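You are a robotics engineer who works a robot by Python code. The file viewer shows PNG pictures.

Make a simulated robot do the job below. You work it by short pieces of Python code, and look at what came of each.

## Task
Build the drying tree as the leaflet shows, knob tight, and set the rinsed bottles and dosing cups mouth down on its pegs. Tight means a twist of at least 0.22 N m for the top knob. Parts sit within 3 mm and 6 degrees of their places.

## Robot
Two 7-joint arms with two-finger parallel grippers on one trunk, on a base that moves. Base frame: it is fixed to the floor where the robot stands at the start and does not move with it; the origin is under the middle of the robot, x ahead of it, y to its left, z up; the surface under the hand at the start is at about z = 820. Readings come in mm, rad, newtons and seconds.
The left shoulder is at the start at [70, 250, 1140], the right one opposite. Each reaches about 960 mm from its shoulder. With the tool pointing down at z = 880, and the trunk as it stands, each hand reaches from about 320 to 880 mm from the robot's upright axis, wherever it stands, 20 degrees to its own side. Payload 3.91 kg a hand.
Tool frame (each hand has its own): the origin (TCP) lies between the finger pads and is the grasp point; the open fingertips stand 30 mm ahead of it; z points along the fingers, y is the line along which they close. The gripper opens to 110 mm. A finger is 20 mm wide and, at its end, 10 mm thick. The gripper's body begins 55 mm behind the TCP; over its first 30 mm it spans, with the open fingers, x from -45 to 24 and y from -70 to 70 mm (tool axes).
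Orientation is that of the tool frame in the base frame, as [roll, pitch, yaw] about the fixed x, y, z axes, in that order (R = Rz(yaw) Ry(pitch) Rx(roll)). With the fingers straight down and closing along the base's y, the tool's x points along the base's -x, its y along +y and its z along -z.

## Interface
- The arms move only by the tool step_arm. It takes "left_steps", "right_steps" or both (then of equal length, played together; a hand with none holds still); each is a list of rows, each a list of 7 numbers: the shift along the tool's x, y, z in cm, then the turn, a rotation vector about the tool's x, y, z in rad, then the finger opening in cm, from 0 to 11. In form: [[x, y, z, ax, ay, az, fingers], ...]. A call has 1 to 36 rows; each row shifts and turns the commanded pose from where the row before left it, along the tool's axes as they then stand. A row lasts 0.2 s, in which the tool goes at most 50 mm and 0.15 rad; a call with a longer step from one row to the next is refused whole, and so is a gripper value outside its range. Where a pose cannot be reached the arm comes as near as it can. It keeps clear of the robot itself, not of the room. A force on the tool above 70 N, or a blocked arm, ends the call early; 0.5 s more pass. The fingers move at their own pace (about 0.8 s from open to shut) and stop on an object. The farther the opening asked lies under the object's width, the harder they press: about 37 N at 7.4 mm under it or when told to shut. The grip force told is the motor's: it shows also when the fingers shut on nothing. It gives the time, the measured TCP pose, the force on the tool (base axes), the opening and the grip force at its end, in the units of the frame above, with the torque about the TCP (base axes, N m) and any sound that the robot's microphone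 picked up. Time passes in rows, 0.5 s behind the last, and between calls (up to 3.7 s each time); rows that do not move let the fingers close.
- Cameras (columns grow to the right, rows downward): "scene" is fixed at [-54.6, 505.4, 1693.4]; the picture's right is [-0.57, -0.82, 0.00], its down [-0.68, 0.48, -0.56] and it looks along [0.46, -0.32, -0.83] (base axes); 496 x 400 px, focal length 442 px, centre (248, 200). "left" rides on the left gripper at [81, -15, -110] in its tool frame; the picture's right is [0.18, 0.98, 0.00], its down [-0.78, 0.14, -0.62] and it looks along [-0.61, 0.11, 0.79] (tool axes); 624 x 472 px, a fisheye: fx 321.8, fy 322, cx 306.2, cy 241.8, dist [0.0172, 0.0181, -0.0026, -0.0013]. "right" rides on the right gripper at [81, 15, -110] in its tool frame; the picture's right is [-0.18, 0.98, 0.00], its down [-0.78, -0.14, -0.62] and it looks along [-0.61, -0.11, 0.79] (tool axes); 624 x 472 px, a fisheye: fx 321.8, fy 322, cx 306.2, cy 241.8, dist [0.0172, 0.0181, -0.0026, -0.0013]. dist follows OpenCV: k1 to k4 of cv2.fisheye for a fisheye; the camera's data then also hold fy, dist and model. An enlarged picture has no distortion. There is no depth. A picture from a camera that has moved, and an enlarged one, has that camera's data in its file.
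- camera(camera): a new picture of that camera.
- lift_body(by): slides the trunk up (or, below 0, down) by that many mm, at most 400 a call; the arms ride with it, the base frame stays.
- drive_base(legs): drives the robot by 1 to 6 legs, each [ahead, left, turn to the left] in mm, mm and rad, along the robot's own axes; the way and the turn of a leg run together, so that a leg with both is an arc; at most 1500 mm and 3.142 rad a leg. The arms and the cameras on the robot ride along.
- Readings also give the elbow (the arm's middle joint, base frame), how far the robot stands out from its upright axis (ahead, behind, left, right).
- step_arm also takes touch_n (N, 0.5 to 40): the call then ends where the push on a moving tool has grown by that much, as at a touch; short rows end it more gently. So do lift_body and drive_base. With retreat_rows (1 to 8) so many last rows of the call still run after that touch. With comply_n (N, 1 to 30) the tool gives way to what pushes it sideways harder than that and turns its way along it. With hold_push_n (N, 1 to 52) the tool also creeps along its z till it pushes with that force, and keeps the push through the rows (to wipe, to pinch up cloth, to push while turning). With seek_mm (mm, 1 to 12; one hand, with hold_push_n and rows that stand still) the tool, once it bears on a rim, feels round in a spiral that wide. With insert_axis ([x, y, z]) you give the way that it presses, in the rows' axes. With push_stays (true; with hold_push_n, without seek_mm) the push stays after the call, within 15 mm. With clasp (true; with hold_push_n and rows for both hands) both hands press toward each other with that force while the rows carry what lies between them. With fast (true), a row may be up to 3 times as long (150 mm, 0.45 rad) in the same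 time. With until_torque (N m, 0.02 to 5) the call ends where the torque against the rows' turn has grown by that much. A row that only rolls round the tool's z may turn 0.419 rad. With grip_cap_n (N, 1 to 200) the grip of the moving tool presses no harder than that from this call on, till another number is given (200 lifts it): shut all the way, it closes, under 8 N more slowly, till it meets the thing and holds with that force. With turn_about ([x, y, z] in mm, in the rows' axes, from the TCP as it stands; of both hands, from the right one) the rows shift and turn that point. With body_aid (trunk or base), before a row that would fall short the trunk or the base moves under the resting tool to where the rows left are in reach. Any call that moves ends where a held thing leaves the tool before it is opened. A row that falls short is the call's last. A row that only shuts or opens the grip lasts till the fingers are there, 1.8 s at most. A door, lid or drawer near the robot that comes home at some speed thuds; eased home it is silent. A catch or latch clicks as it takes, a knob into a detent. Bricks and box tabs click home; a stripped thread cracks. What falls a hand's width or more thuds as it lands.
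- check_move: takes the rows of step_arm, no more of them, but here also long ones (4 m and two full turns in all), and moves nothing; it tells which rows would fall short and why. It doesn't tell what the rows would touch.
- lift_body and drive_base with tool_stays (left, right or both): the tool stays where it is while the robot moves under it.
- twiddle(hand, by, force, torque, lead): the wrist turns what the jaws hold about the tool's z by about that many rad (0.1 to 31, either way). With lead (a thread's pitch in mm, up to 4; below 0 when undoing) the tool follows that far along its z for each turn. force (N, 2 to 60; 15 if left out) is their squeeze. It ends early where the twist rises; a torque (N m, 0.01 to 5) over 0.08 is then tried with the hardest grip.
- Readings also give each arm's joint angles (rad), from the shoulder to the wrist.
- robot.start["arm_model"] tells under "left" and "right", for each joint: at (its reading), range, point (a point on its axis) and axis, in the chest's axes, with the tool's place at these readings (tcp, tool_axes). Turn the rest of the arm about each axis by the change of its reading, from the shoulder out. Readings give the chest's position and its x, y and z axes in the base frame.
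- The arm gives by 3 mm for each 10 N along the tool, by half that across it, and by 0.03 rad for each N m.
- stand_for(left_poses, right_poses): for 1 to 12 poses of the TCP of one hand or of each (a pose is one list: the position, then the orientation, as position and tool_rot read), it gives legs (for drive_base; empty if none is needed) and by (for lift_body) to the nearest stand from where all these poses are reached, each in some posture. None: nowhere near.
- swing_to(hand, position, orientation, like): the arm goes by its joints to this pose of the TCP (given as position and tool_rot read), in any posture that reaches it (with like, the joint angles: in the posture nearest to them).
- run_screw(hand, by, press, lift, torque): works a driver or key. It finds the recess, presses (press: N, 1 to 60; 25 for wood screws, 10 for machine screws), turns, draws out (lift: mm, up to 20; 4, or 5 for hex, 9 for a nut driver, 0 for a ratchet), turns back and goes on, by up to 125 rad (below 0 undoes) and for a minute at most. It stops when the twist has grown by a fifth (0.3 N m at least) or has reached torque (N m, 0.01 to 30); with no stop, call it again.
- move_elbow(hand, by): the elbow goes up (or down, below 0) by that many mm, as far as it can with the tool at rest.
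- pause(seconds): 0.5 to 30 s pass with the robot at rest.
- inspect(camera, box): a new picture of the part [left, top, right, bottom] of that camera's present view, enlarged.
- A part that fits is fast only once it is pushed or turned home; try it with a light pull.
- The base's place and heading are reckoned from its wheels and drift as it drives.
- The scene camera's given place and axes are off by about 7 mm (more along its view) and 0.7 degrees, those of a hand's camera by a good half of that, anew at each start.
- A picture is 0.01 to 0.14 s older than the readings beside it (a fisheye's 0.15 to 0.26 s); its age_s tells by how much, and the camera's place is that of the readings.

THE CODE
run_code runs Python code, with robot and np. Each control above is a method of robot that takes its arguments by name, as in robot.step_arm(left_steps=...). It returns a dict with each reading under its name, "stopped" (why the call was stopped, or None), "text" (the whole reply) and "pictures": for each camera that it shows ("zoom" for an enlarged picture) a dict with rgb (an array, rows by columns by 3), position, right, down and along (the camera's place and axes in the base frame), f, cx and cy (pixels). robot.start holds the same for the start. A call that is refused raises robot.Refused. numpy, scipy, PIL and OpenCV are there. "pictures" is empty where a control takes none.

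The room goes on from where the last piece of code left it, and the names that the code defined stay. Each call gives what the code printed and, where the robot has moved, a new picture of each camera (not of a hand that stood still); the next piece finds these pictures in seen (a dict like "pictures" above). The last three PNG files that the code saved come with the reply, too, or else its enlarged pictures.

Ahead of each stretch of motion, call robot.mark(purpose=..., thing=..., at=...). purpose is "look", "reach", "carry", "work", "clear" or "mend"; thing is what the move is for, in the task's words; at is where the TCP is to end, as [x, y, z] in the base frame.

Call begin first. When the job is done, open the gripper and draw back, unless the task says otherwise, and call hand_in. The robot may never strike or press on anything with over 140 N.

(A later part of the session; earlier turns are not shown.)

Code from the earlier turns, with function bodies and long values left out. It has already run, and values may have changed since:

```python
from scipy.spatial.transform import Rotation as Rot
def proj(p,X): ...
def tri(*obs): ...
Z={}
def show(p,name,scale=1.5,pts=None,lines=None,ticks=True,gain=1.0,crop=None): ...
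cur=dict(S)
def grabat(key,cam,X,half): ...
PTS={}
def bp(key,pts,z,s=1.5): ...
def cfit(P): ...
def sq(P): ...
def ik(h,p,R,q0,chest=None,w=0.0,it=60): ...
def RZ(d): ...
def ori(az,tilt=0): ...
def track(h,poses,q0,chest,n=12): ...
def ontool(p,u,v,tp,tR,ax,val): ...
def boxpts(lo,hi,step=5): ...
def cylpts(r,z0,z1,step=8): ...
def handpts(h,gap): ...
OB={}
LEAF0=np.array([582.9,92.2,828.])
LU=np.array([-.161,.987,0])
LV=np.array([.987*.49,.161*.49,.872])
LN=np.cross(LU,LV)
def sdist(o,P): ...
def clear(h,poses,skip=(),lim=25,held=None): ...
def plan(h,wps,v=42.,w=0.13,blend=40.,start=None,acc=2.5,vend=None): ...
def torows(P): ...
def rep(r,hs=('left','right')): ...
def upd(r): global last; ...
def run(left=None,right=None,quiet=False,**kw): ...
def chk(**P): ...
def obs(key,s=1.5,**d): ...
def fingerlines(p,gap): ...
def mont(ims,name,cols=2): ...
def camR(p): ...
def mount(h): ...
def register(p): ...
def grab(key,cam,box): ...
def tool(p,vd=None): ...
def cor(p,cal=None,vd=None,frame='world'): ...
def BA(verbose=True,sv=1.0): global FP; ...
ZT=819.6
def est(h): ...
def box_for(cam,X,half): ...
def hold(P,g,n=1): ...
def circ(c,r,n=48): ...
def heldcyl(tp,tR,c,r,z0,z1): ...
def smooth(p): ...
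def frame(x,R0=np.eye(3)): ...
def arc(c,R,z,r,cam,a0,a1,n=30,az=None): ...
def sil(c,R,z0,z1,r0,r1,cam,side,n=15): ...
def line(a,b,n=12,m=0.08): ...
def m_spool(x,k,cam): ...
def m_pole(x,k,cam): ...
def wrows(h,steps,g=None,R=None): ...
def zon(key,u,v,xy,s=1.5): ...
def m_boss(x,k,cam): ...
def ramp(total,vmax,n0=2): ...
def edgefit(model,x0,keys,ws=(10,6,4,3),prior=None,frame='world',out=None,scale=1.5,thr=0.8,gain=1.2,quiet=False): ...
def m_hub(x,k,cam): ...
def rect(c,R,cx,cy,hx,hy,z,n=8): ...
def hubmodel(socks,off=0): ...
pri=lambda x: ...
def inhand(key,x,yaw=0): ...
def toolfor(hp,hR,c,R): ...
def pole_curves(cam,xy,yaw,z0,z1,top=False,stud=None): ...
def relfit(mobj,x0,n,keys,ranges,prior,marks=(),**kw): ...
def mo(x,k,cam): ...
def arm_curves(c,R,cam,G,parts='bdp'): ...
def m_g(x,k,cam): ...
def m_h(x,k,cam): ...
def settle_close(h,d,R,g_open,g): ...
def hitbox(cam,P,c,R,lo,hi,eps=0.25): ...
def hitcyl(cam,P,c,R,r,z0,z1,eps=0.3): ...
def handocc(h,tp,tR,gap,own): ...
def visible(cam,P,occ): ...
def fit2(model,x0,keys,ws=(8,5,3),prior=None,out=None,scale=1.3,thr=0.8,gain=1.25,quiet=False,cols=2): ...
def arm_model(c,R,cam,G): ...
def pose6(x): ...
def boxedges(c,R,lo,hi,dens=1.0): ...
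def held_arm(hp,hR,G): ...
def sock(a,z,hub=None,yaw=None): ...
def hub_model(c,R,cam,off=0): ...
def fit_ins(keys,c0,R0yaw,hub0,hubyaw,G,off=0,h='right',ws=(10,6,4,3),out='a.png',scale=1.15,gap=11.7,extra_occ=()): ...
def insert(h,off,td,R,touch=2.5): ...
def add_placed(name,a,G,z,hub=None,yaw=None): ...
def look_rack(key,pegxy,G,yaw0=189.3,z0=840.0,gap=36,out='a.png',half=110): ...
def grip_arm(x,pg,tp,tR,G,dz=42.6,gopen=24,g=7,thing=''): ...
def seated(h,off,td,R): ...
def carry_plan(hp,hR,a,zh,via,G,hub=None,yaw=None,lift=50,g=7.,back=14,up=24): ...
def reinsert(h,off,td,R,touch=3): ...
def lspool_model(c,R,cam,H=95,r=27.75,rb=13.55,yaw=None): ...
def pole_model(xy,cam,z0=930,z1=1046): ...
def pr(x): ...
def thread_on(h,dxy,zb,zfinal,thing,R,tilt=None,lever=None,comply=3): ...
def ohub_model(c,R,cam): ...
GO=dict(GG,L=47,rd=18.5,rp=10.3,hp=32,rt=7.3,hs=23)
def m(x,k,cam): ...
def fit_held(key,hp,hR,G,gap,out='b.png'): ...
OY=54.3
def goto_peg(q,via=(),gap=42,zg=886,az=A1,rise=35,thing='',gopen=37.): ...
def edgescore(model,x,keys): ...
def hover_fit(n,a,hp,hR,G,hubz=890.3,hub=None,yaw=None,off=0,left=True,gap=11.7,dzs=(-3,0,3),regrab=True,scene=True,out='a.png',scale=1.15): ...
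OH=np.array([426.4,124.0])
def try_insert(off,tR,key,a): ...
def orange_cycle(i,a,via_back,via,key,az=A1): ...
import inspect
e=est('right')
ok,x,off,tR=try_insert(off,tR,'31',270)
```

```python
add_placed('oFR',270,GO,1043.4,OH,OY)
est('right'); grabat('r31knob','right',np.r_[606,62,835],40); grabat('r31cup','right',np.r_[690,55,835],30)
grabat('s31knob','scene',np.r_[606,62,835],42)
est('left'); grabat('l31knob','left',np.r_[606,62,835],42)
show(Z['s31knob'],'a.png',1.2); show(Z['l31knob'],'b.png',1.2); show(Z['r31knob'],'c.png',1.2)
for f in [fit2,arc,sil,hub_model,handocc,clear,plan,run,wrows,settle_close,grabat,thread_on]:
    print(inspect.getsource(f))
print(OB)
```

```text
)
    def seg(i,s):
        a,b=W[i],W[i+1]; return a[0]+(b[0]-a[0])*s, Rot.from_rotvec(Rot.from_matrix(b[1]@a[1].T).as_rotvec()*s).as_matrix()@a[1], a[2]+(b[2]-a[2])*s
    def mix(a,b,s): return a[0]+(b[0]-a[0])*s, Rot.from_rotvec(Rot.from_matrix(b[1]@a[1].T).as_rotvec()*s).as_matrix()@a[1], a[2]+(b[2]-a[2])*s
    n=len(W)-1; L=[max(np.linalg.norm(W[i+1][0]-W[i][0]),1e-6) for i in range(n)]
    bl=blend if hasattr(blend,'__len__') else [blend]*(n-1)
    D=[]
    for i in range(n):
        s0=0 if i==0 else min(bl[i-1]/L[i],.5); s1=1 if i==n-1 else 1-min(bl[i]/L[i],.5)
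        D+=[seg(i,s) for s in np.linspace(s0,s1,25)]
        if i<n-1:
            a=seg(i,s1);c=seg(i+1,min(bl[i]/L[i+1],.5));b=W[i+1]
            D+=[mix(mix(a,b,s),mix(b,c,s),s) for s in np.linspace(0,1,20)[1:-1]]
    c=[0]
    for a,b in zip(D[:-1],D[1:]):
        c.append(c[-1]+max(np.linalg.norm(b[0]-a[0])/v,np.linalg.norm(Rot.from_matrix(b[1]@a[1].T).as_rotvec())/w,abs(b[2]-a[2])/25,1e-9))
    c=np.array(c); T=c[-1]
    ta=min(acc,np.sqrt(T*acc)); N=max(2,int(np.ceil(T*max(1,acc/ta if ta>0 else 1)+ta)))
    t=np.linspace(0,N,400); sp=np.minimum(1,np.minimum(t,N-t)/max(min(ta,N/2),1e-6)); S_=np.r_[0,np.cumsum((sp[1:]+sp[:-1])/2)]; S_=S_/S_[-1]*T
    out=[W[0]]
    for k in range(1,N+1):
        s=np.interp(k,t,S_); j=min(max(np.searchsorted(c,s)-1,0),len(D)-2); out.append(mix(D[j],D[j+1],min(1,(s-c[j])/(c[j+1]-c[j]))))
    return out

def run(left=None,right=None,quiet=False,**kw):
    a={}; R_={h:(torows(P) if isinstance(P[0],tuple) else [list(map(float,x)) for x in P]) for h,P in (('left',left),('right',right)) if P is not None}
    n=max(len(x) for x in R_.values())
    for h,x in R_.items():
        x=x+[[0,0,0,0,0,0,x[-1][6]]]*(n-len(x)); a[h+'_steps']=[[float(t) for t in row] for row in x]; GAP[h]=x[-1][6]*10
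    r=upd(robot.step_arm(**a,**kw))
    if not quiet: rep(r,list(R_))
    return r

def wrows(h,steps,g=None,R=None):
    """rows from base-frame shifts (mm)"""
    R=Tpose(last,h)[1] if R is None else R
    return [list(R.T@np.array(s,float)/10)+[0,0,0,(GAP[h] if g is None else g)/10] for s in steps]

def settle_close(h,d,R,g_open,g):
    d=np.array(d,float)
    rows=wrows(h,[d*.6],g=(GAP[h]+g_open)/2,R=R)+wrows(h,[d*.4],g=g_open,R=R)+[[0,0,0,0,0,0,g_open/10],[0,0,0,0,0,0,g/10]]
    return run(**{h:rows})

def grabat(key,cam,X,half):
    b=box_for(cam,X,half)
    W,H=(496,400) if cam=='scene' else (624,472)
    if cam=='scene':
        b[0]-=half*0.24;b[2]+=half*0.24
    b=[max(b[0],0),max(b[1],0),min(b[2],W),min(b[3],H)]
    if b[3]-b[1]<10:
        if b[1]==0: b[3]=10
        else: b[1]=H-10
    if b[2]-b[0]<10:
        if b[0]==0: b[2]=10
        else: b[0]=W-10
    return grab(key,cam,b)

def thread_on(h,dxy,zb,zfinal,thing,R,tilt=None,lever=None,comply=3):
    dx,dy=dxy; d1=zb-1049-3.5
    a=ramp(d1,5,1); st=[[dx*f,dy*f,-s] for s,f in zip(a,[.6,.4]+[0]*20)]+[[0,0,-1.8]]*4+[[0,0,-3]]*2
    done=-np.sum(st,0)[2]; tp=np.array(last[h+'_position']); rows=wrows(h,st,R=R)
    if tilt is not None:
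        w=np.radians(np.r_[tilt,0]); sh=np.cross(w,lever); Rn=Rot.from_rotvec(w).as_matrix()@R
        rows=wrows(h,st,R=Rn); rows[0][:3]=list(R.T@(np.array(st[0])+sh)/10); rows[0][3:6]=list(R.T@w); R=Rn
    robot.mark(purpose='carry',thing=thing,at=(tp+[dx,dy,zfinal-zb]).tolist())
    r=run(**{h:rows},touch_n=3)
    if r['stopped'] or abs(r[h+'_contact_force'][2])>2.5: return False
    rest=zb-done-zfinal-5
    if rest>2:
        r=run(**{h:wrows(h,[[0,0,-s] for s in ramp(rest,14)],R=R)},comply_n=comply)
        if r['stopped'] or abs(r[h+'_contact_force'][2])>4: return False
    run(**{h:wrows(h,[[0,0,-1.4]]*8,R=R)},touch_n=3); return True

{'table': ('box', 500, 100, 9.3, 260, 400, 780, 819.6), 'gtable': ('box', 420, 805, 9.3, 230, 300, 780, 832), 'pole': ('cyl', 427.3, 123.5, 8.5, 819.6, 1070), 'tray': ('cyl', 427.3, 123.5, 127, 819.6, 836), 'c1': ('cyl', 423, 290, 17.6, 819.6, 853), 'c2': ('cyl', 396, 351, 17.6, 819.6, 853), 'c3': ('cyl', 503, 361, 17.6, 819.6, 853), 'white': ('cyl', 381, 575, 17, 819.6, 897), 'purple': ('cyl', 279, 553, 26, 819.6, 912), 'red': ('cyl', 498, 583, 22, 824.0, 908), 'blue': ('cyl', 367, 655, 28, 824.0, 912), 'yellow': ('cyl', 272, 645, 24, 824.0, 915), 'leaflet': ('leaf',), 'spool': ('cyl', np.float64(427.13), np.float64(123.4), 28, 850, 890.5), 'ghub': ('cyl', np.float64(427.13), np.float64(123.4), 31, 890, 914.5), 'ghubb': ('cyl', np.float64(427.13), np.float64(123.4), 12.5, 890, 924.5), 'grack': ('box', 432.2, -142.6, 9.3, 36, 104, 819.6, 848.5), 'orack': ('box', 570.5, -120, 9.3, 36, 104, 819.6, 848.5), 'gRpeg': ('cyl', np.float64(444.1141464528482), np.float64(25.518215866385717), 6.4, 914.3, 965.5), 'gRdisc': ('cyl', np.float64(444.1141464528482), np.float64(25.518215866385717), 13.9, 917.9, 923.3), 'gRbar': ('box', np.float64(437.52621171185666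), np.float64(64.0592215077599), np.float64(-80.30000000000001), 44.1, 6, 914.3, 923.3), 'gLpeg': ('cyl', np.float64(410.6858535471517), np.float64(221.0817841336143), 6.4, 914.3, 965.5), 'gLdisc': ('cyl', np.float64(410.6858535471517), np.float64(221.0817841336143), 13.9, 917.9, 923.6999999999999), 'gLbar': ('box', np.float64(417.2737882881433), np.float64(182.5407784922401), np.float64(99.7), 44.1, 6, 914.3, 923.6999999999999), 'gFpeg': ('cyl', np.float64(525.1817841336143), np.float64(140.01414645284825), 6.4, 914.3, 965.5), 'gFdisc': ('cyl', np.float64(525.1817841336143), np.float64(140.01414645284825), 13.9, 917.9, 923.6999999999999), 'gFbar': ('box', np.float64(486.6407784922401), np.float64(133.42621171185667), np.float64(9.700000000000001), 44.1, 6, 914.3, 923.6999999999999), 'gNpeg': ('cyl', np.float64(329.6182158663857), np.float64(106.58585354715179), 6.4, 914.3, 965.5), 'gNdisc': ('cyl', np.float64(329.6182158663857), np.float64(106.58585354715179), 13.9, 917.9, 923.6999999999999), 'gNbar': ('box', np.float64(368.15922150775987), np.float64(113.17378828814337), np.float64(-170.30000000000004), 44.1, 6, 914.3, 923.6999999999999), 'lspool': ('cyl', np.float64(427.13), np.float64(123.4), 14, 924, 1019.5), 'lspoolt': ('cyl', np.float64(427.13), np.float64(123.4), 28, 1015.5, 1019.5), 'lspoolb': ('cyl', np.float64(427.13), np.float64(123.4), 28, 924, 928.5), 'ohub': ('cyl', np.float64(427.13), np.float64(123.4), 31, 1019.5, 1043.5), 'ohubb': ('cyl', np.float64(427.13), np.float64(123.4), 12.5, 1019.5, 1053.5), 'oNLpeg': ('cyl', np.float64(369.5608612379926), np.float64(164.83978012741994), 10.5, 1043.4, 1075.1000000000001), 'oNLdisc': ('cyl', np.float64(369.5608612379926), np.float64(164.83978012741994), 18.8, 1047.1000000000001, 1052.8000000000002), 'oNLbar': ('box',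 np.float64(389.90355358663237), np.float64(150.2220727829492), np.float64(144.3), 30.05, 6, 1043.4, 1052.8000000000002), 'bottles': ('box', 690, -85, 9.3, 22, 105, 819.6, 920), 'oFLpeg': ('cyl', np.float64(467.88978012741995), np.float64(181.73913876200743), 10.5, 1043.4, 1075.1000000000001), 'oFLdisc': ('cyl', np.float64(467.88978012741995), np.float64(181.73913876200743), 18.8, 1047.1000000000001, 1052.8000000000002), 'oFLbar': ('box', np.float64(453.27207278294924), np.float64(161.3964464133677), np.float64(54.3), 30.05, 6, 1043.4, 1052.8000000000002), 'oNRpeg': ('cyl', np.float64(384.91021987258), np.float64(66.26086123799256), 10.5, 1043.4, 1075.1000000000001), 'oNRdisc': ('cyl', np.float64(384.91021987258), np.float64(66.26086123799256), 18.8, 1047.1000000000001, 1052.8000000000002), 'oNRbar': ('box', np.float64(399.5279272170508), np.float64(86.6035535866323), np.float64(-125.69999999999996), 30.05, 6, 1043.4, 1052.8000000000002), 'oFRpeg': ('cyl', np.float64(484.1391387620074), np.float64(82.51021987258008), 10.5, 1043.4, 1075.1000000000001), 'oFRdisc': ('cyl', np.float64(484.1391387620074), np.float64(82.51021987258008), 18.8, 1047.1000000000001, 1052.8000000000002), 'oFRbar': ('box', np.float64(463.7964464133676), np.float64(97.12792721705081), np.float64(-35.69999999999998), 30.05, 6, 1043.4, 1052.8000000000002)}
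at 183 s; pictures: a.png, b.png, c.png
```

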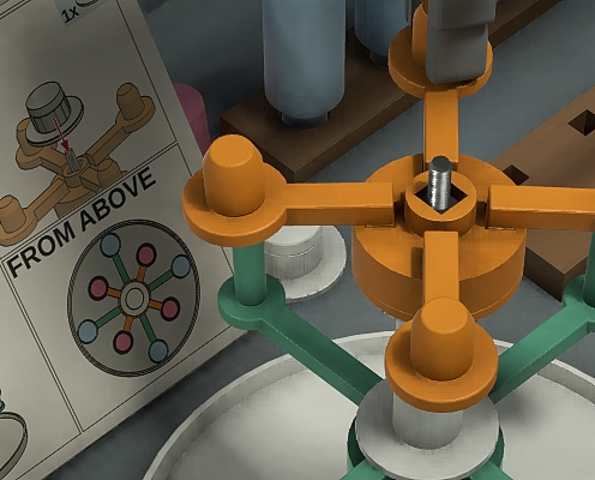

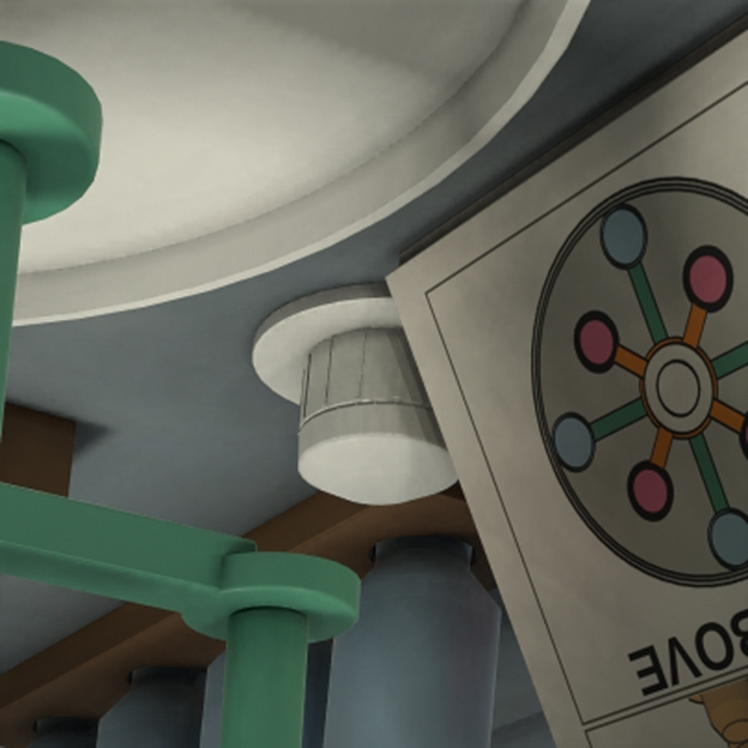

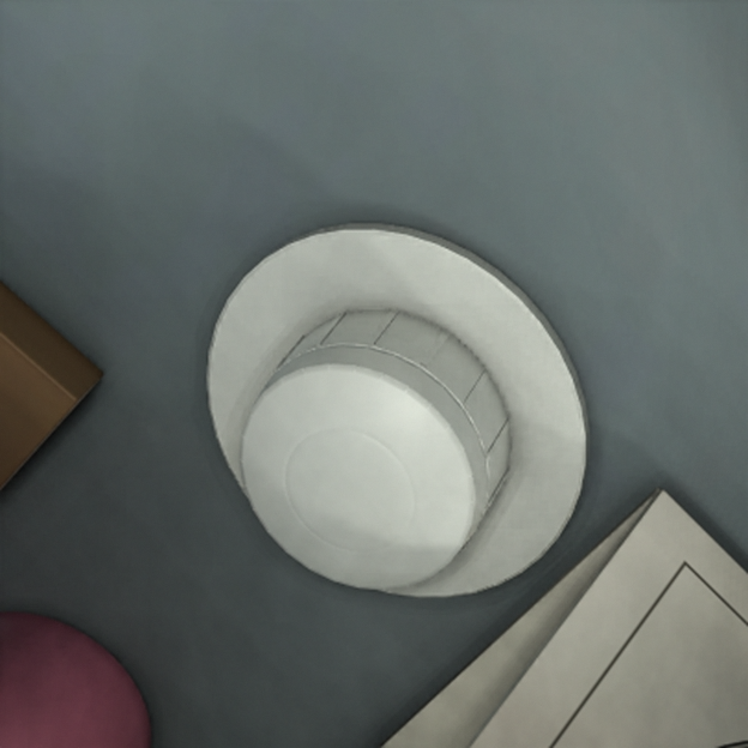

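```python
pf=bp('r31knob',[(207,380),(365,228),(586,435),(440,597),(240,290),(500,280),(540,550)],823.6,1.2); print(cfit(pf))
for z in (845,850,855):
    print(z,cfit(bp('r31knob',[(243,460),(325,364),(475,510),(385,590),(280,550),(430,410),(450,568)],z,1.2)))
print(tri((cor(Z['r31knob']),351/1.2,488/1.2),(cor(Z['l31knob']),377/1.2,468/1.2)))
```

```text
(array([613.631,  65.865]), np.float64(27.802796222977975), array([ 0.266,  0.143,  0.193,  0.347, -0.501,  0.118, -0.581]))
845 (array([614.924,  66.597]), np.float64(16.619367853517854), array([-0.433,  0.46 ,  0.011, -0.267,  0.325, -0.386,  0.266]))
850 (array([612.449,  65.821]), np.float64(16.380156699962896), array([-0.426,  0.453,  0.011, -0.264,  0.321, -0.38 ,  0.262]))
855 (array([609.975,  65.046]), np.float64(16.140945546405828), array([-0.42 ,  0.447,  0.011, -0.26 ,  0.316, -0.374,  0.258]))
(array([613.354,  65.496, 848.674]), [1.17, 1.17])
at 183 s; pictures: none, as the robot has not moved
```

```python
def knob_model(c,R,cam,K):
    rf,hf,rb,ht=K['rf'],K['hf'],K['rb'],K['ht']
    o=[arc(c,R,hf,rf,cam,-180,180,60),arc(c,R,ht,rb,cam,-180,180,48),arc(c,R,0,rf,cam,-70,70,20),arc(c,R,hf,rb,cam,-70,70,16),sil(c,R,hf+2,ht-1,rb,rb,cam,1,8),sil(c,R,hf+2,ht-1,rb,rb,cam,-1,8)]
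    return o,[('c',c,R,rf-.3,0,hf-.1),('c',c,R,rb-.3,0,ht-.1)]
ks=['r31knob','r30knob','l31knob']
LEAFOC=[('b',np.array([584,94,827.]),RZ(9.3)@Rot.from_euler('y',-60,degrees=True).as_matrix(),[0,-2,-4],[300,400,1])]
def mk(x,k,cam):
    d=x[6+3*ks.index(k):9+3*ks.index(k)]
    o,oc=knob_model(np.r_[x[:2],ZT],np.eye(3),cam+d,dict(rf=x[2],hf=x[3],rb=x[4],ht=x[5])); return o,oc+LEAFOC,d
xk=fit2(mk,np.r_[613.4,65.7,27.8,4,16.4,29,np.zeros(9)],ks,ws=(12,8,4,3),prior=lambda x:x[6:]/1.0,out='a.png',scale=1.1)
```

```text
fit [615.4   64.99  28.26   0.05  16.7   23.44  -0.09  -1.62  -0.3   -0.07  -0.58   0.15   0.16   2.2   -3.62] 
 sd [0.66 0.63 0.05 0.1  0.04 0.1  0.62 0.63 0.66 0.62 0.63 0.7  0.7  0.77 0.47] n [134, 137, 67] med 0.27
at 183 s; pictures: a.png
```

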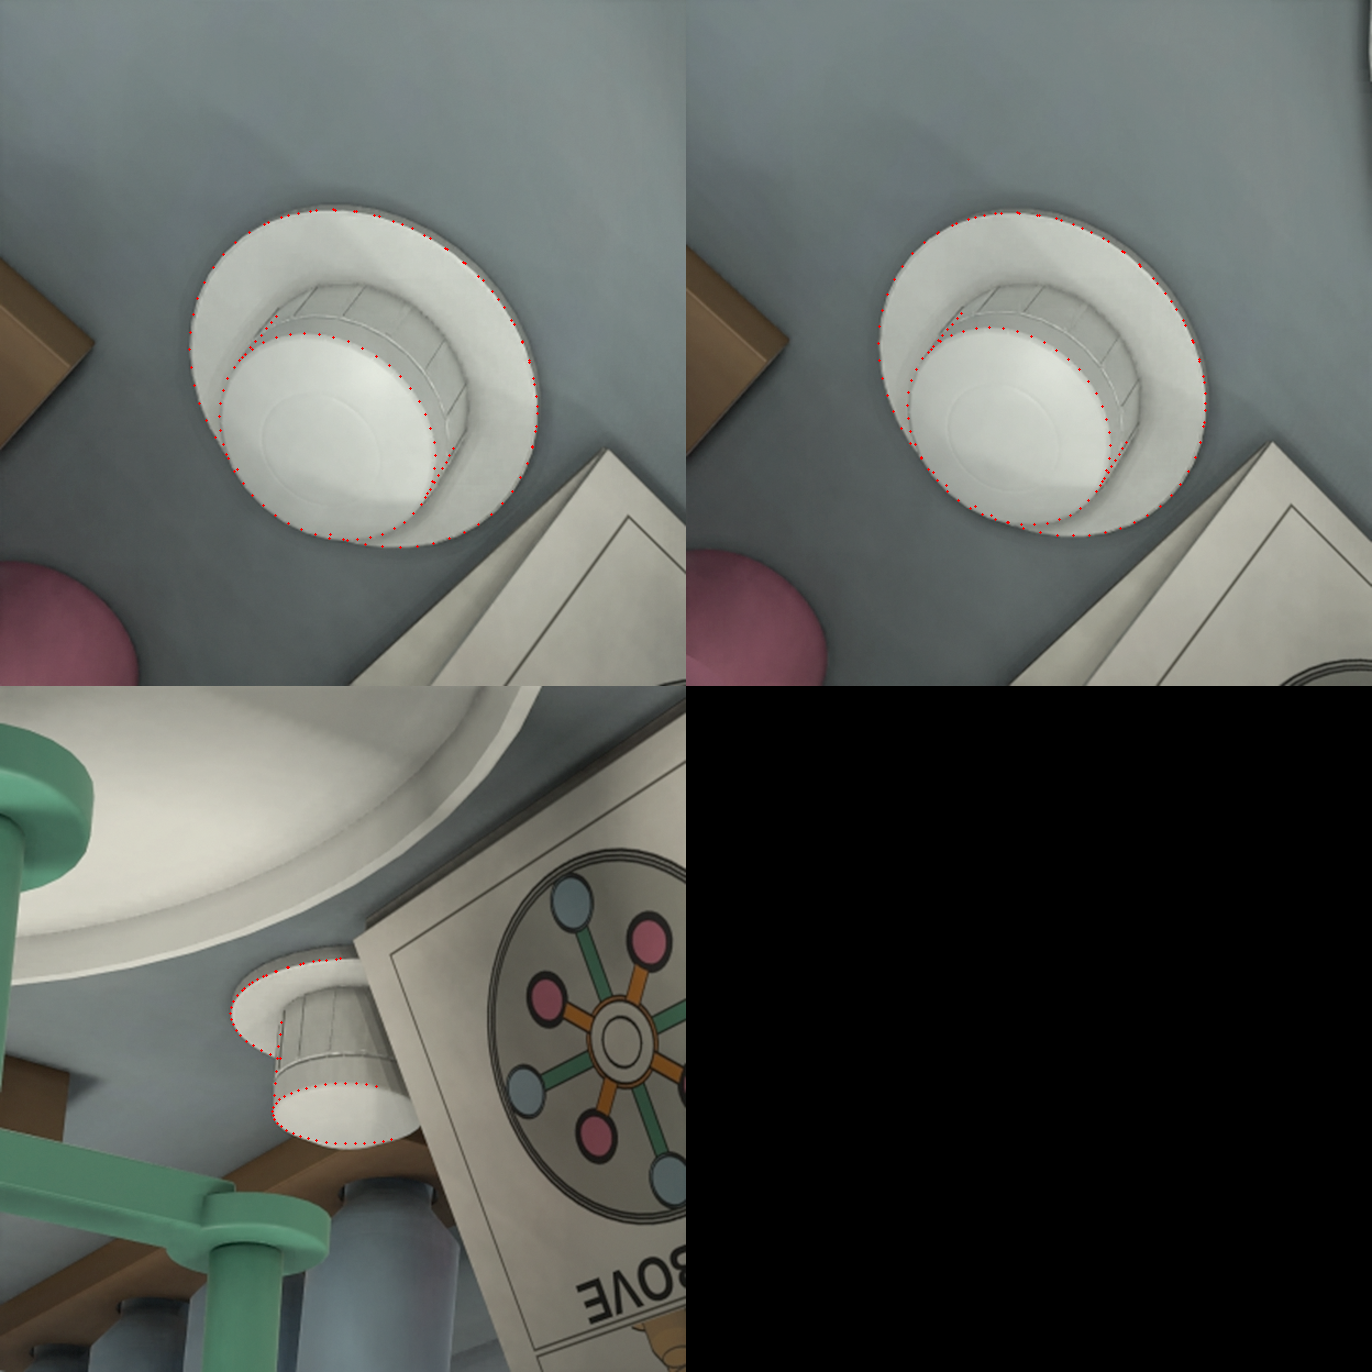

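```python
def knob_model(c,R,cam,K,bottom=True):
    rf,hf,rb,ht=K['rf'],K['hf'],K['rb'],K['ht']
    o=[arc(c,R,hf,rf,cam,-180,180,60),arc(c,R,ht,rb,cam,-180,180,48),sil(c,R,hf+2,ht-1,rb,rb,cam,1,8),sil(c,R,hf+2,ht-1,rb,rb,cam,-1,8)]
    if bottom: o+=[arc(c,R,0,rf,cam,-70,70,20)]
    return o,[('c',c,R,rf-.3,0,hf-.1),('c',c,R,rb-.3,0,ht-.1)]
def mk(x,k,cam):
    d=x[6+3*ks.index(k):9+3*ks.index(k)]
    o,oc=knob_model(np.r_[x[:2],ZT],np.eye(3),cam+d,dict(rf=x[2],hf=x[3],rb=x[4],ht=x[5]),k[0]=='l'); return o,oc+LEAFOC,d
xk=fit2(mk,np.r_[613.4,65.0,28,4,16.5,27.6,0,-1.3,0,0,-.3,0,0,1.5,-.5],ks,ws=(4,3,2.5),prior=lambda x:np.r_[x[6:]/1.0,(x[3]-4)/.3],out='a.png',scale=1.1)
print(tri((cor(Z['r31knob']),661/1.2,490/1.2),(cor(Z['l31knob']),386/1.2,277/1.2)))
```

```text
fit [613.66  65.38  28.     3.85  16.54  27.07  -0.26  -0.74   0.15  -0.19   0.28   0.31   0.46   0.46  -1.24] 
 sd [0.66 0.63 0.05 0.13 0.04 0.14 0.62 0.63 0.67 0.62 0.63 0.7  0.71 0.77 0.48] n [113, 115, 67] med 0.28
(array([585.064,  93.974, 826.813]), [0.29, 0.29])
at 183 s; pictures: a.png
```

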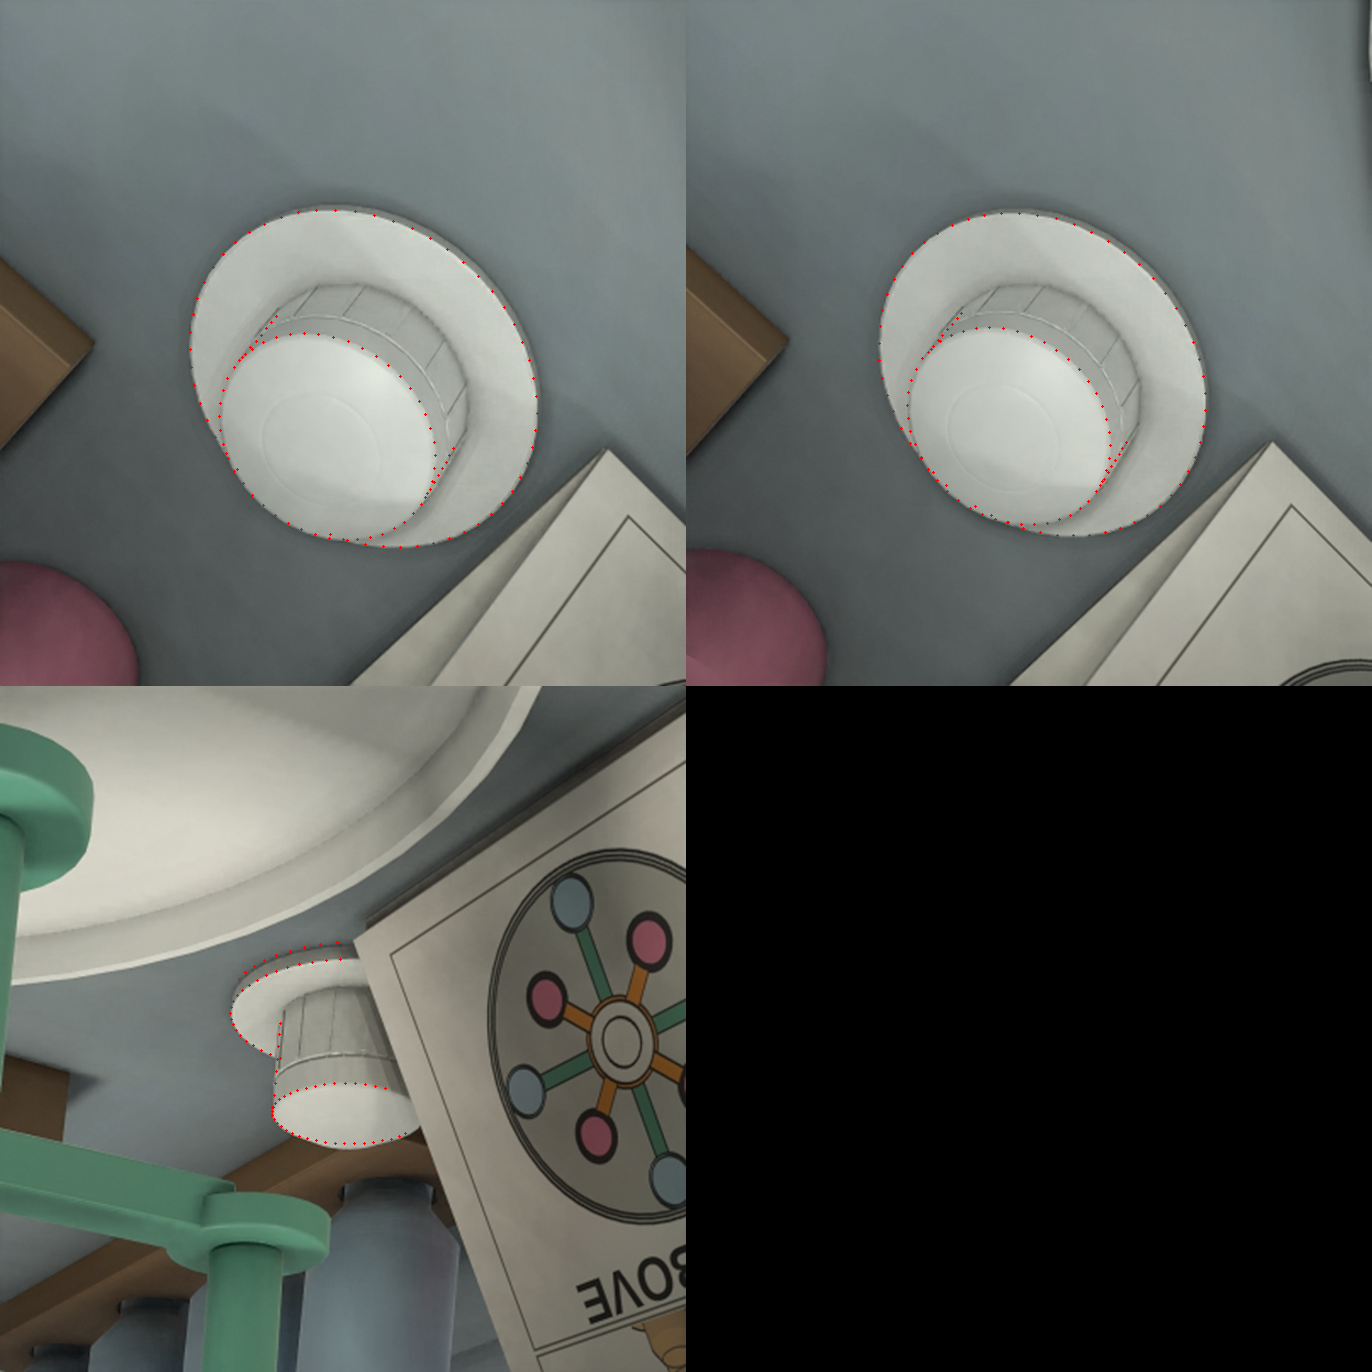

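```python
GK=dict(rf=28,hf=4,rb=16.5,ht=27.1); KN=np.array([613.6,65.5])
grabat('r31b1','right',np.r_[690,-10,870],45); grabat('r31b3','right',np.r_[705,-130,870],55)
grabat('s31b','scene',np.r_[690,-70,870],42)
show(Z['r31b1'],'a.png',1.3,gain=1.3); show(Z['s31b'],'b.png',2,gain=1.3); show(Z['r31cup'],'c.png',1.2,gain=1.3)
```

```text
at 183 s; pictures: a.png, b.png, c.png
```

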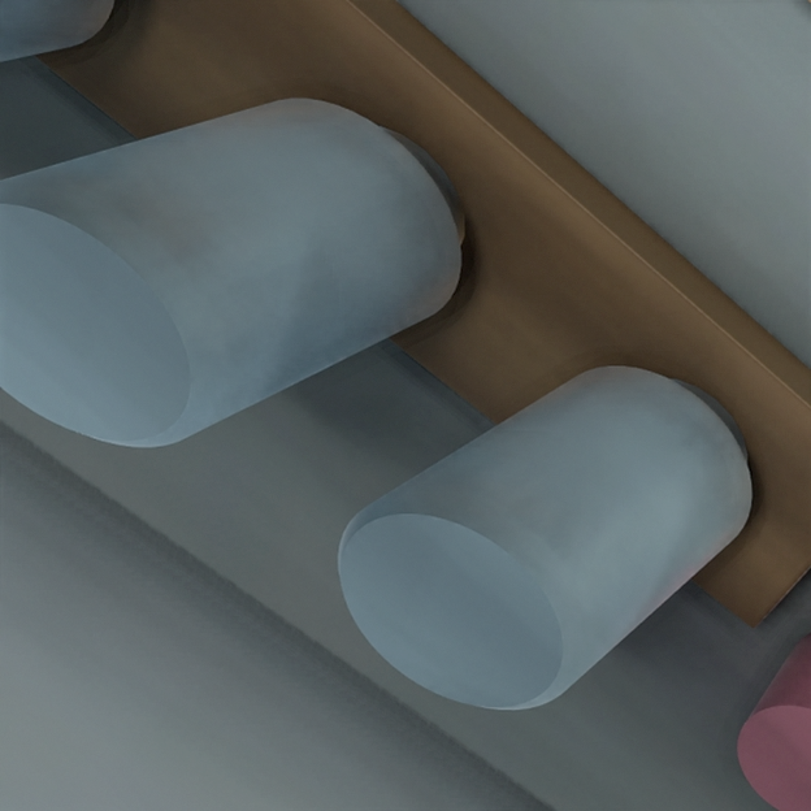

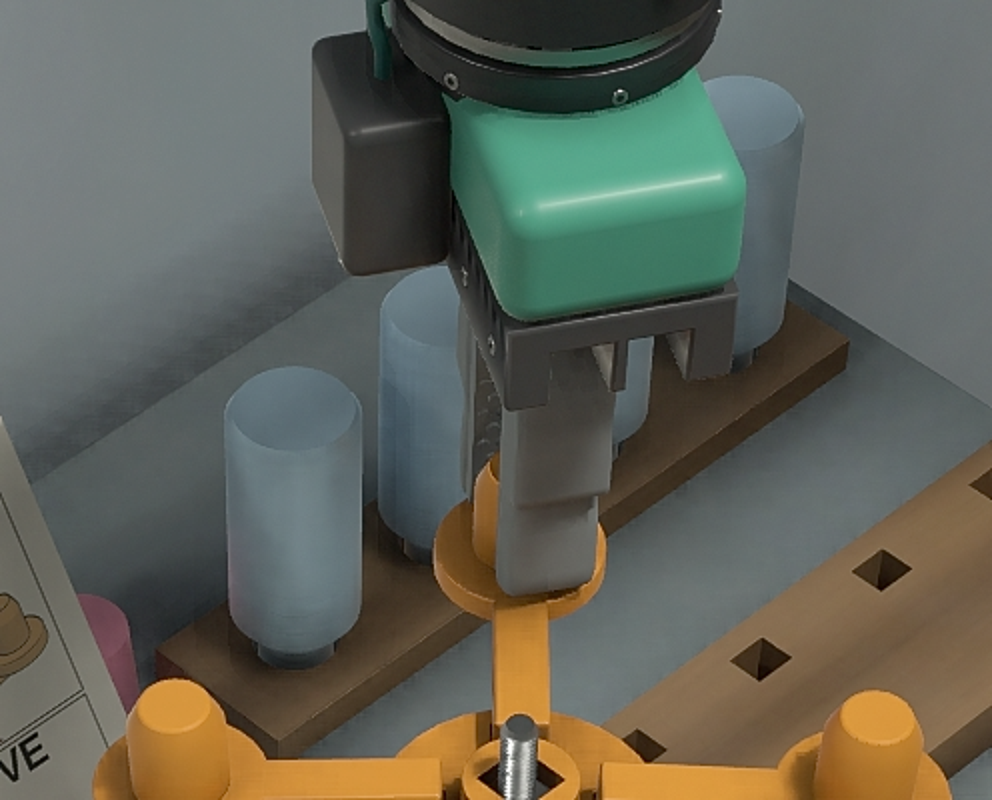

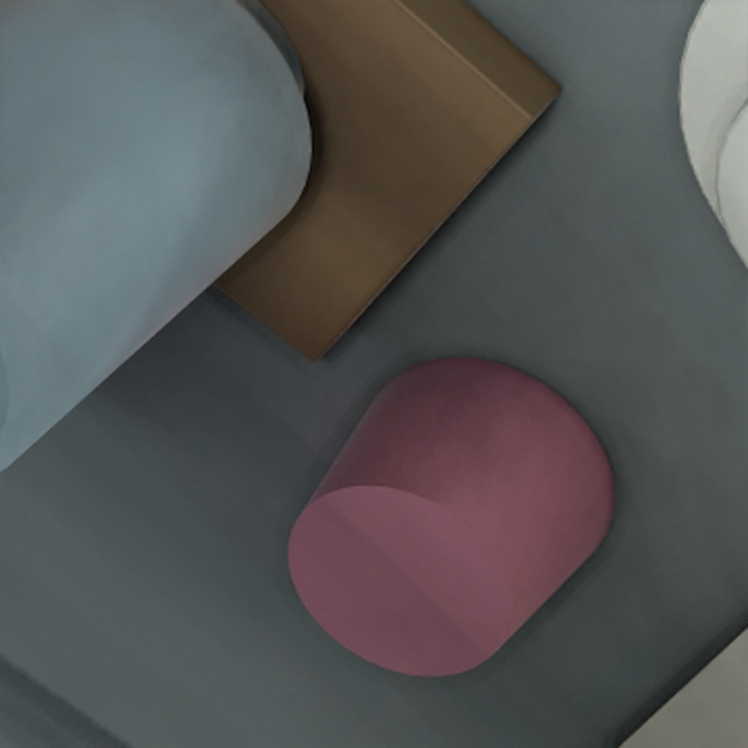

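```python
print('b1',tri((cor(Z['r31b1']),451/1.3,610/1.3),(cor(Z['s31b']),293/2,408/2)))
print('rack corner top',tri((cor(Z['r31cup']),531/1.2,118/1.2),(cor(Z['s31b']),279/2,739/2)))
print('rack corner bottom',bp('r31cup',[(561,89)],ZT,1.2))
print('rack far corner',tri((cor(Z['r31cup']),318/1.2,360/1.2),(cor(Z['s31b']),157/2,648/2)))
print('cup4 top',cfit(bp('r31cup',[(289,555),(365,486),(435,676),(320,625),(480,660),(310,502),(430,500)],853,1.2)))
print('cup4 bottom',cfit(bp('r31cup',[(400,375),(470,358),(550,388),(600,445),(614,500)],ZT,1.2)))
show(Z['r31b3'],'a.png',1.3,gain=1.3)
print([ (k,Z[k]['rgb'].shape) for k in Z if 'leaf' in k.lower() or k.startswith('L')][:30]); print(list(Z.keys()))
```

```text
b1 (array([677.664,  10.065, 918.215]), [0.52, 0.52])
rack corner top (array([646.571,  37.48 , 833.269]), [0.78, 0.78])
rack corner bottom [[648.837  38.02  819.6  ]]
rack far corner (array([696.194,  46.121, 833.962]), [0.64, 0.64])
cup4 top (array([699.56 ,  72.405]), np.float64(14.485249720583644), array([-0.177, -0.116,  0.196,  0.07 , -0.226,  0.117,  0.131]))
cup4 bottom (array([698.655,  72.327]), np.float64(17.096218174435958), array([-0.019,  0.015,  0.051, -0.098,  0.051]))
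[('s_leaf1', (400, 496, 3)), ('s_leaf2', (400, 496, 3)), ('s_leaf3', (400, 496, 3)), ('l_leaf1', (624, 624, 3)), ('l_leaf2', (624, 624, 3)), ('r_leaf1', (624, 624, 3)), ('r_leaf2', (624, 624, 3)), ('s_leafA', (400, 496, 3)), ('l1_leaf', (624, 624, 3))]
['s_pole', 'l_pole', 'r_pole', 'l_near', 'l_far', 'r_left', 's_racks', 'r_racks', 'l_racks', 's_leaf1', 's_leaf2', 's_leaf3', 'l_leaf1', 'l_leaf2', 'r_leaf1', 'r_leaf2', 'l_sp', 'r_parts', 'l_hub', 's_rhand', 's_lhand', 'l_green', 'l0_f1', 'l0_f2', 'l0_top', 'r0_f1', 'r0_f2', 'l0_oh', 's_leafA', 'l1_sp', 's_parts', 'l1_pole', 'l1_leaf', 'l1_ls', 'l1_f1', 'l1_f2', 'l2_sp', 'l2_a', 'l2_b', 'l2_c', 'l2_pole', 'l2_h', 'l3_sp', 'l3_sp2', 'l4_sp', 's4_sp', 'r4_sp', 'l5_sp', 'l6_sp', 'l7_h', 'l8_h', 'l9_h', 's9_h', 'l10_h', 'r_g1', 's_g1', 'r1_a', 'r1_b', 's_hub', 'l11_hub', 'r2_a', 's2_a', 'r3_a', 's3_a', 'l3_a', 'r4_a', 'l4_a', 'r5_a', 's5_a', 'r6', 's6', 'l6', 's7', 'r7b', 's7b', 'l7b', 'r8_a', 'r9', 's9', 'l9', 'r10_a', 'r11', 's11', 'l11', 'l7', 'r12', 's12', 'l12', 'r12z', 's12z', 'l13', 'l14', 'r14', 's14', 'l15', 'l16', 's16', 's16b', 'l17', 'l18', 'l19', 'l20', 's20', 'l21', 's22', 'l22', 'r22', 'r23', 's23', 'l23', 'r24', 's24', 'l24', 't', '26a', '26b', 'r26', 's26', 'l26', '28a', '28b', 'r28', 's28', 'l28', 'r29stud', 'r29knob', 'l29stud', '30a', '30b', 'r30', 's30', 'l30', 'r30knob', 'r30cup', 'r30bot', 'r31knob', 'r31cup', 's31knob', 'l31knob', 'r31b1', 'r31b3', 's31b']
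at 183 s; pictures: a.png
```

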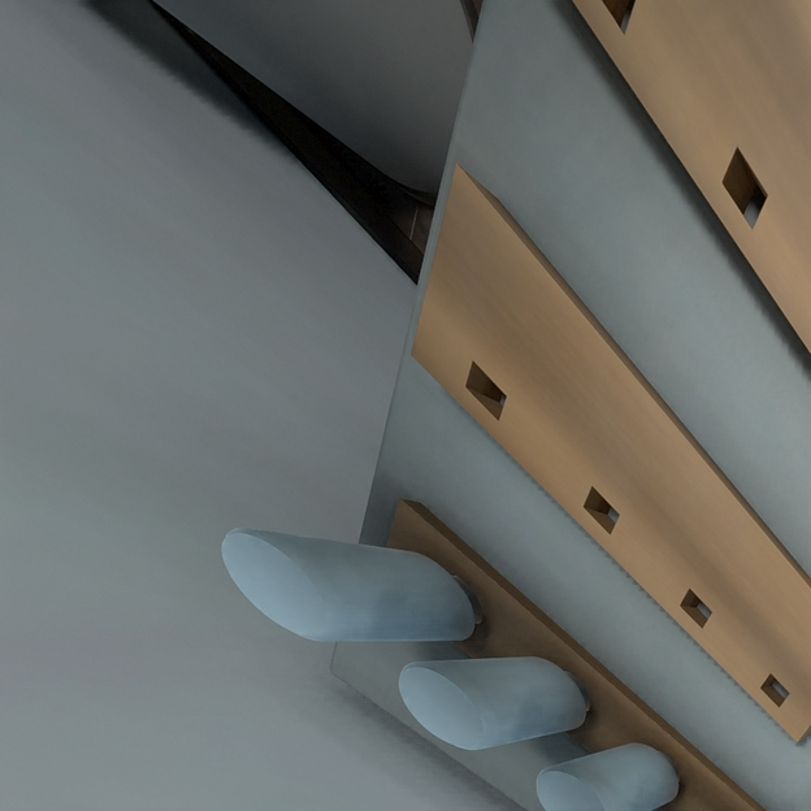

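```python
print('b4',bp('s31b',[(750,112)],918.2,2),'b2',bp('s31b',[(443,305)],918.2,2))
print('b3/b4 right',bp('r31b3',[(442,705),(272,585)],918.2,1.3))
E=bp('r31b3',[(333,675),(535,810)],ZT,1.3); print('table far edge',E,E[:,:2]@[np.cos(np.radians(9.3)),np.sin(np.radians(9.3))])
E=bp('s31b',[(40,482),(335,283)],ZT,2); print('table far edge',E,E[:,:2]@[np.cos(np.radians(9.3)),np.sin(np.radians(9.3))])
print(LEAF0,LU,LV,LN)
BOT=[np.array([677.7,10.1])+i*60*np.array([np.sin(np.radians(9.3)),-np.cos(np.radians(9.3))]) for i in range(4)]; print(BOT)
OB.pop('bottles')
for i,b in enumerate(BOT): OB[f'b{i+1}']=('cyl',b[0],b[1],19,ZT,919)
OB['c4']=('cyl',699.2,72.4,17.5,ZT,853); OB['knob']=('cyl',*KN,16.5,ZT,846.7); OB['knobf']=('cyl',*KN,28,ZT,823.6)
for az in range(-130,75,10):
    print(az,clear('right',[(np.r_[KN,857.],ori(az),44)],skip=('knob','knobf','table'),lim=14)[:4])
```

```text
b4 [[ 704.785 -169.611  918.2  ]] b2 [[687.727 -47.945 918.2  ]]
b3/b4 right [[ 696.414 -108.704  918.2  ]
 [ 708.859 -168.625  918.2  ]]
table far edge [[ 829.588 -197.41   819.6  ]
 [ 805.234  -82.99   819.6  ]] [786.782 781.238]
table far edge [[787.612  28.502 819.6  ]
 [810.89  -96.91  819.6  ]] [781.865 784.57 ]
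[582.9  92.2 828. ] [-0.161  0.987  0.   ] [0.484 0.079 0.872] [ 0.861  0.14  -0.49 ]
[array([677.7,  10.1]), array([687.396, -49.111]), array([ 697.092, -108.323]), array([ 706.789, -167.534])]
-130 [(-1.9, 'leaflet', 'cam', 0), (-1.1, 'leaflet', 'finger', 0), (9.9, 'leaflet', 'body', 0), (11.7, 'b1', 'body', 0)]
-120 [(-2.0, 'leaflet', 'cam', 0), (2.6, 'leaflet', 'finger', 0), (10.3, 'b1', 'body', 0), (11.5, 'leaflet', 'body', 0)]
-110 [(-1.8, 'leaflet', 'cam', 0), (6.9, 'b1', 'body', 0), (6.9, 'leaflet', 'finger', 0), (12.1, 'leaflet', 'body', 0)]
-100 [(-2.0, 'leaflet', 'cam', 0), (8.0, 'b1', 'body', 0), (11.3, 'leaflet', 'finger', 0), (11.6, 'leaflet', 'body', 0)]
-90 [(-1.6, 'leaflet', 'cam', 0), (9.9, 'leaflet', 'body', 0), (14.0, 'b1', 'body', 0)]
-80 [(6.7, 'leaflet', 'body', 0), (10.3, 'leaflet', 'cam', 0)]
-70 [(-1.2, 'leaflet', 'body', 0), (11.0, 'leaflet', 'finger', 0)]
-60 [(-1.8, 'leaflet', 'body', 0), (4.7, 'leaflet', 'finger', 0)]
-50 [(-1.8, 'leaflet', 'body', 0), (-0.2, 'leaflet', 'finger', 0)]
-40 [(-1.9, 'leaflet', 'body', 0), (-1.2, 'leaflet', 'finger', 0), (5.6, 'gFpeg', 'cam', 0)]
-30 [(-1.9, 'leaflet', 'body', 0), (-1.4, 'leaflet', 'finger', 0), (6.1, 'gFpeg', 'cam', 0)]
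-20 [(-2.0, 'leaflet', 'body', 0), (-1.7, 'leaflet', 'finger', 0), (5.4, 'gFpeg', 'cam', 0)]
-10 [(-1.9, 'leaflet', 'finger', 0), (-1.7, 'leaflet', 'body', 0)]
0 [(-1.9, 'leaflet', 'finger', 0), (-1.7, 'leaflet', 'body', 0)]
10 [(-2.0, 'leaflet', 'finger', 0), (-1.2, 'leaflet', 'body', 0), (10.7, 'leaflet', 'boss', 0), (12.7, 'b1', 'body', 0)]
20 [(-1.9, 'leaflet', 'finger', 0), (0.8, 'leaflet', 'body', 0), (3.3, 'leaflet', 'boss', 0), (7.4, 'b1', 'body', 0)]
30 [(-2.0, 'leaflet', 'finger', 0), (-1.5, 'leaflet', 'boss', 0), (4.3, 'leaflet', 'body', 0), (7.3, 'b1', 'body', 0)]
40 [(-1.8, 'leaflet', 'finger', 0), (-1.3, 'leaflet', 'boss', 0), (7.4, 'leaflet', 'body', 0), (10.7, 'b1', 'body', 0)]
50 [(-1.1, 'leaflet', 'finger', 0), (-0.7, 'leaflet', 'boss', 0), (9.9, 'leaflet', 'body', 0), (11.7, 'b1', 'body', 0)]
60 [(-1.5, 'leaflet', 'boss', 0), (2.6, 'leaflet', 'finger', 0), (10.3, 'b1', 'body', 0), (11.5, 'leaflet', 'body', 0)]
70 [(-1.6, 'leaflet', 'boss', 0), (6.9, 'b1', 'body', 0), (6.9, 'leaflet', 'finger', 0), (12.1, 'leaflet', 'body', 0)]
at 183 s; pictures: none, as the robot has not moved
```

```python
TRc=LEAF0+LV*320
for cam in('scene','left','right'): print(cam,proj(cor(cur[cam]),TRc),proj(cor(cur[cam]),LEAF0+LV*150+LU*60))
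X=LEAF0+LV*150+LU*60
def leaflines(p): return [proj(cor(p),np.array([LEAF0+LV*v+LU*u for u,v in[(0,0),(0,320),(425,320),(425,0),(0,0)]]))]
grabat('s31lf','scene',X,55); grabat('l31lf','left',X,75); grabat('r31lf','right',X,70)
for k,n,s in(('s31lf','a.png',2),('l31lf','b.png',1.3),('r31lf','c.png',1.3)): show(Z[k],n,s,lines=[proj(cor(Z[k]),np.array([LEAF0+LV*v for v in range(0,321,20)]))])
```

```text
scene [194.017  21.29 ] [204.055 103.109]
left [445.921 325.897] [442.921 224.506]
right [ 80.862 398.976] [215.872 279.462]
at 183 s; pictures: a.png, b.png, c.png
```

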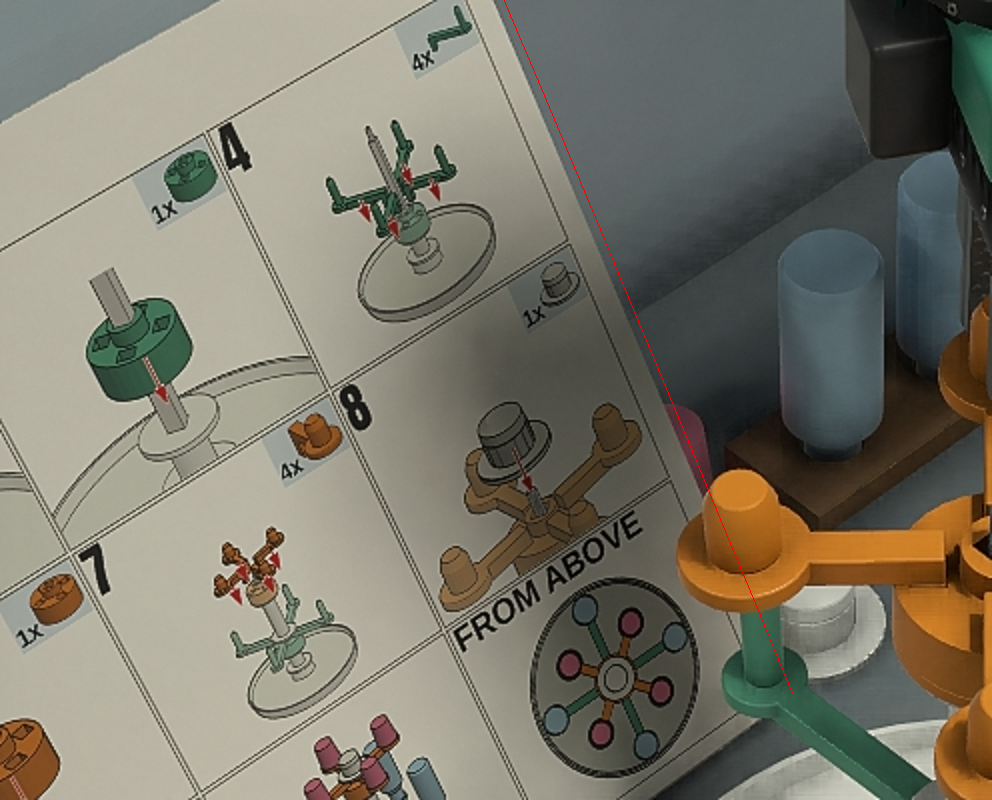

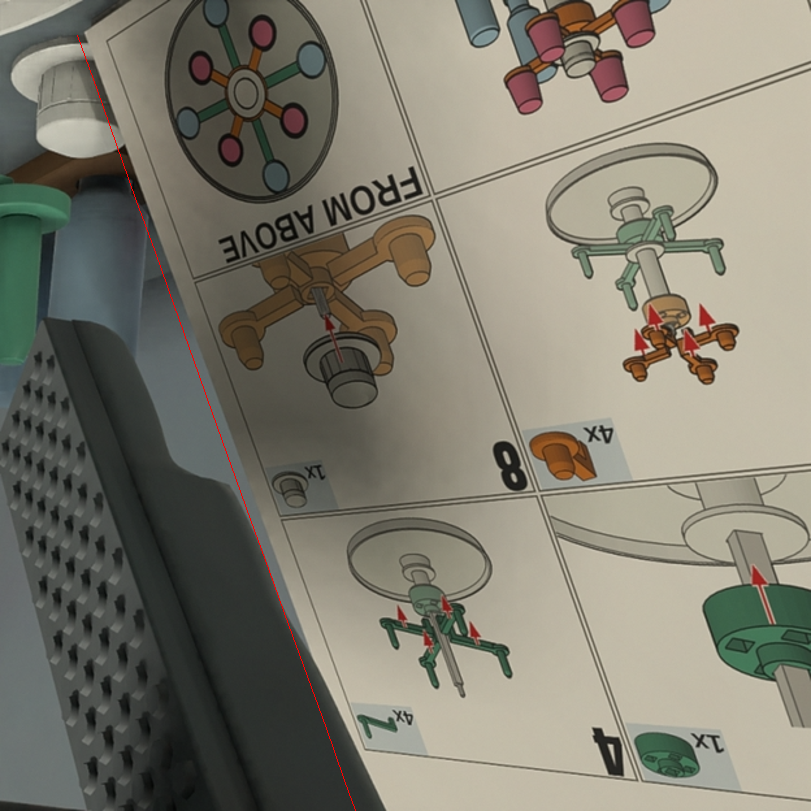

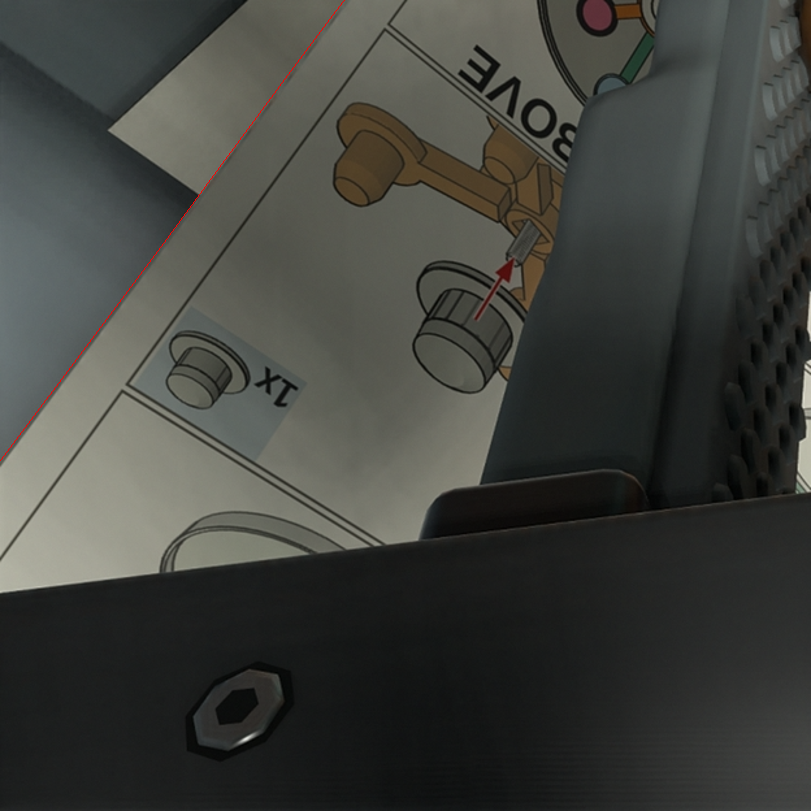

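```python
S,L_,R_=cor(Z['s31lf']),cor(Z['l31lf']),cor(Z['r31lf'])
pts=[tri((S,568/2,243/2),(L_,283/1.3,519/1.3),(R_,125/1.3,390/1.3)),tri((S,668/2,481/2),(L_,196/1.3,278/1.3),(R_,386/1.3,27/1.3)),tri((S,330/2,390/2),(L_,538/1.3,494/1.3)),tri((S,443/2,633/2),(L_,434/1.3,196/1.3)),tri((S,208/2,129/2),(L_,639/1.3,778/1.3))]
for X,e in pts: print(X,e,((X-LEAF0)@np.c_[LU,LV,LN]).round(1))
print(((np.array([585.06,93.97,826.8])-LEAF0)@np.c_[LU,LV,LN]).round(1))
print('stand corner',bp('r31lf',[(108,130)],ZT+1,1.3))
```

```text
[671.95  117.915 984.742] [1.28, 0.81, 0.68] [ 11.  181.8   3.4]
[629.491 110.817 907.385] [1.14, 0.34, 0.86] [10.9 93.2  3.8]
[655.03  216.535 985.172] [0.5, 0.5] [111.1 181.7   2.5]
[610.692 210.895 909.329] [0.47, 0.47] [112.7  93.7   0.7]
[ 699.326  222.133 1059.61 ] [0.6, 0.6] [109.5 268.5   4.9]
[1.4 0.1 2.7]
stand corner [[778.502 125.913 820.6  ]]
at 183 s; pictures: none, as the robot has not moved
```

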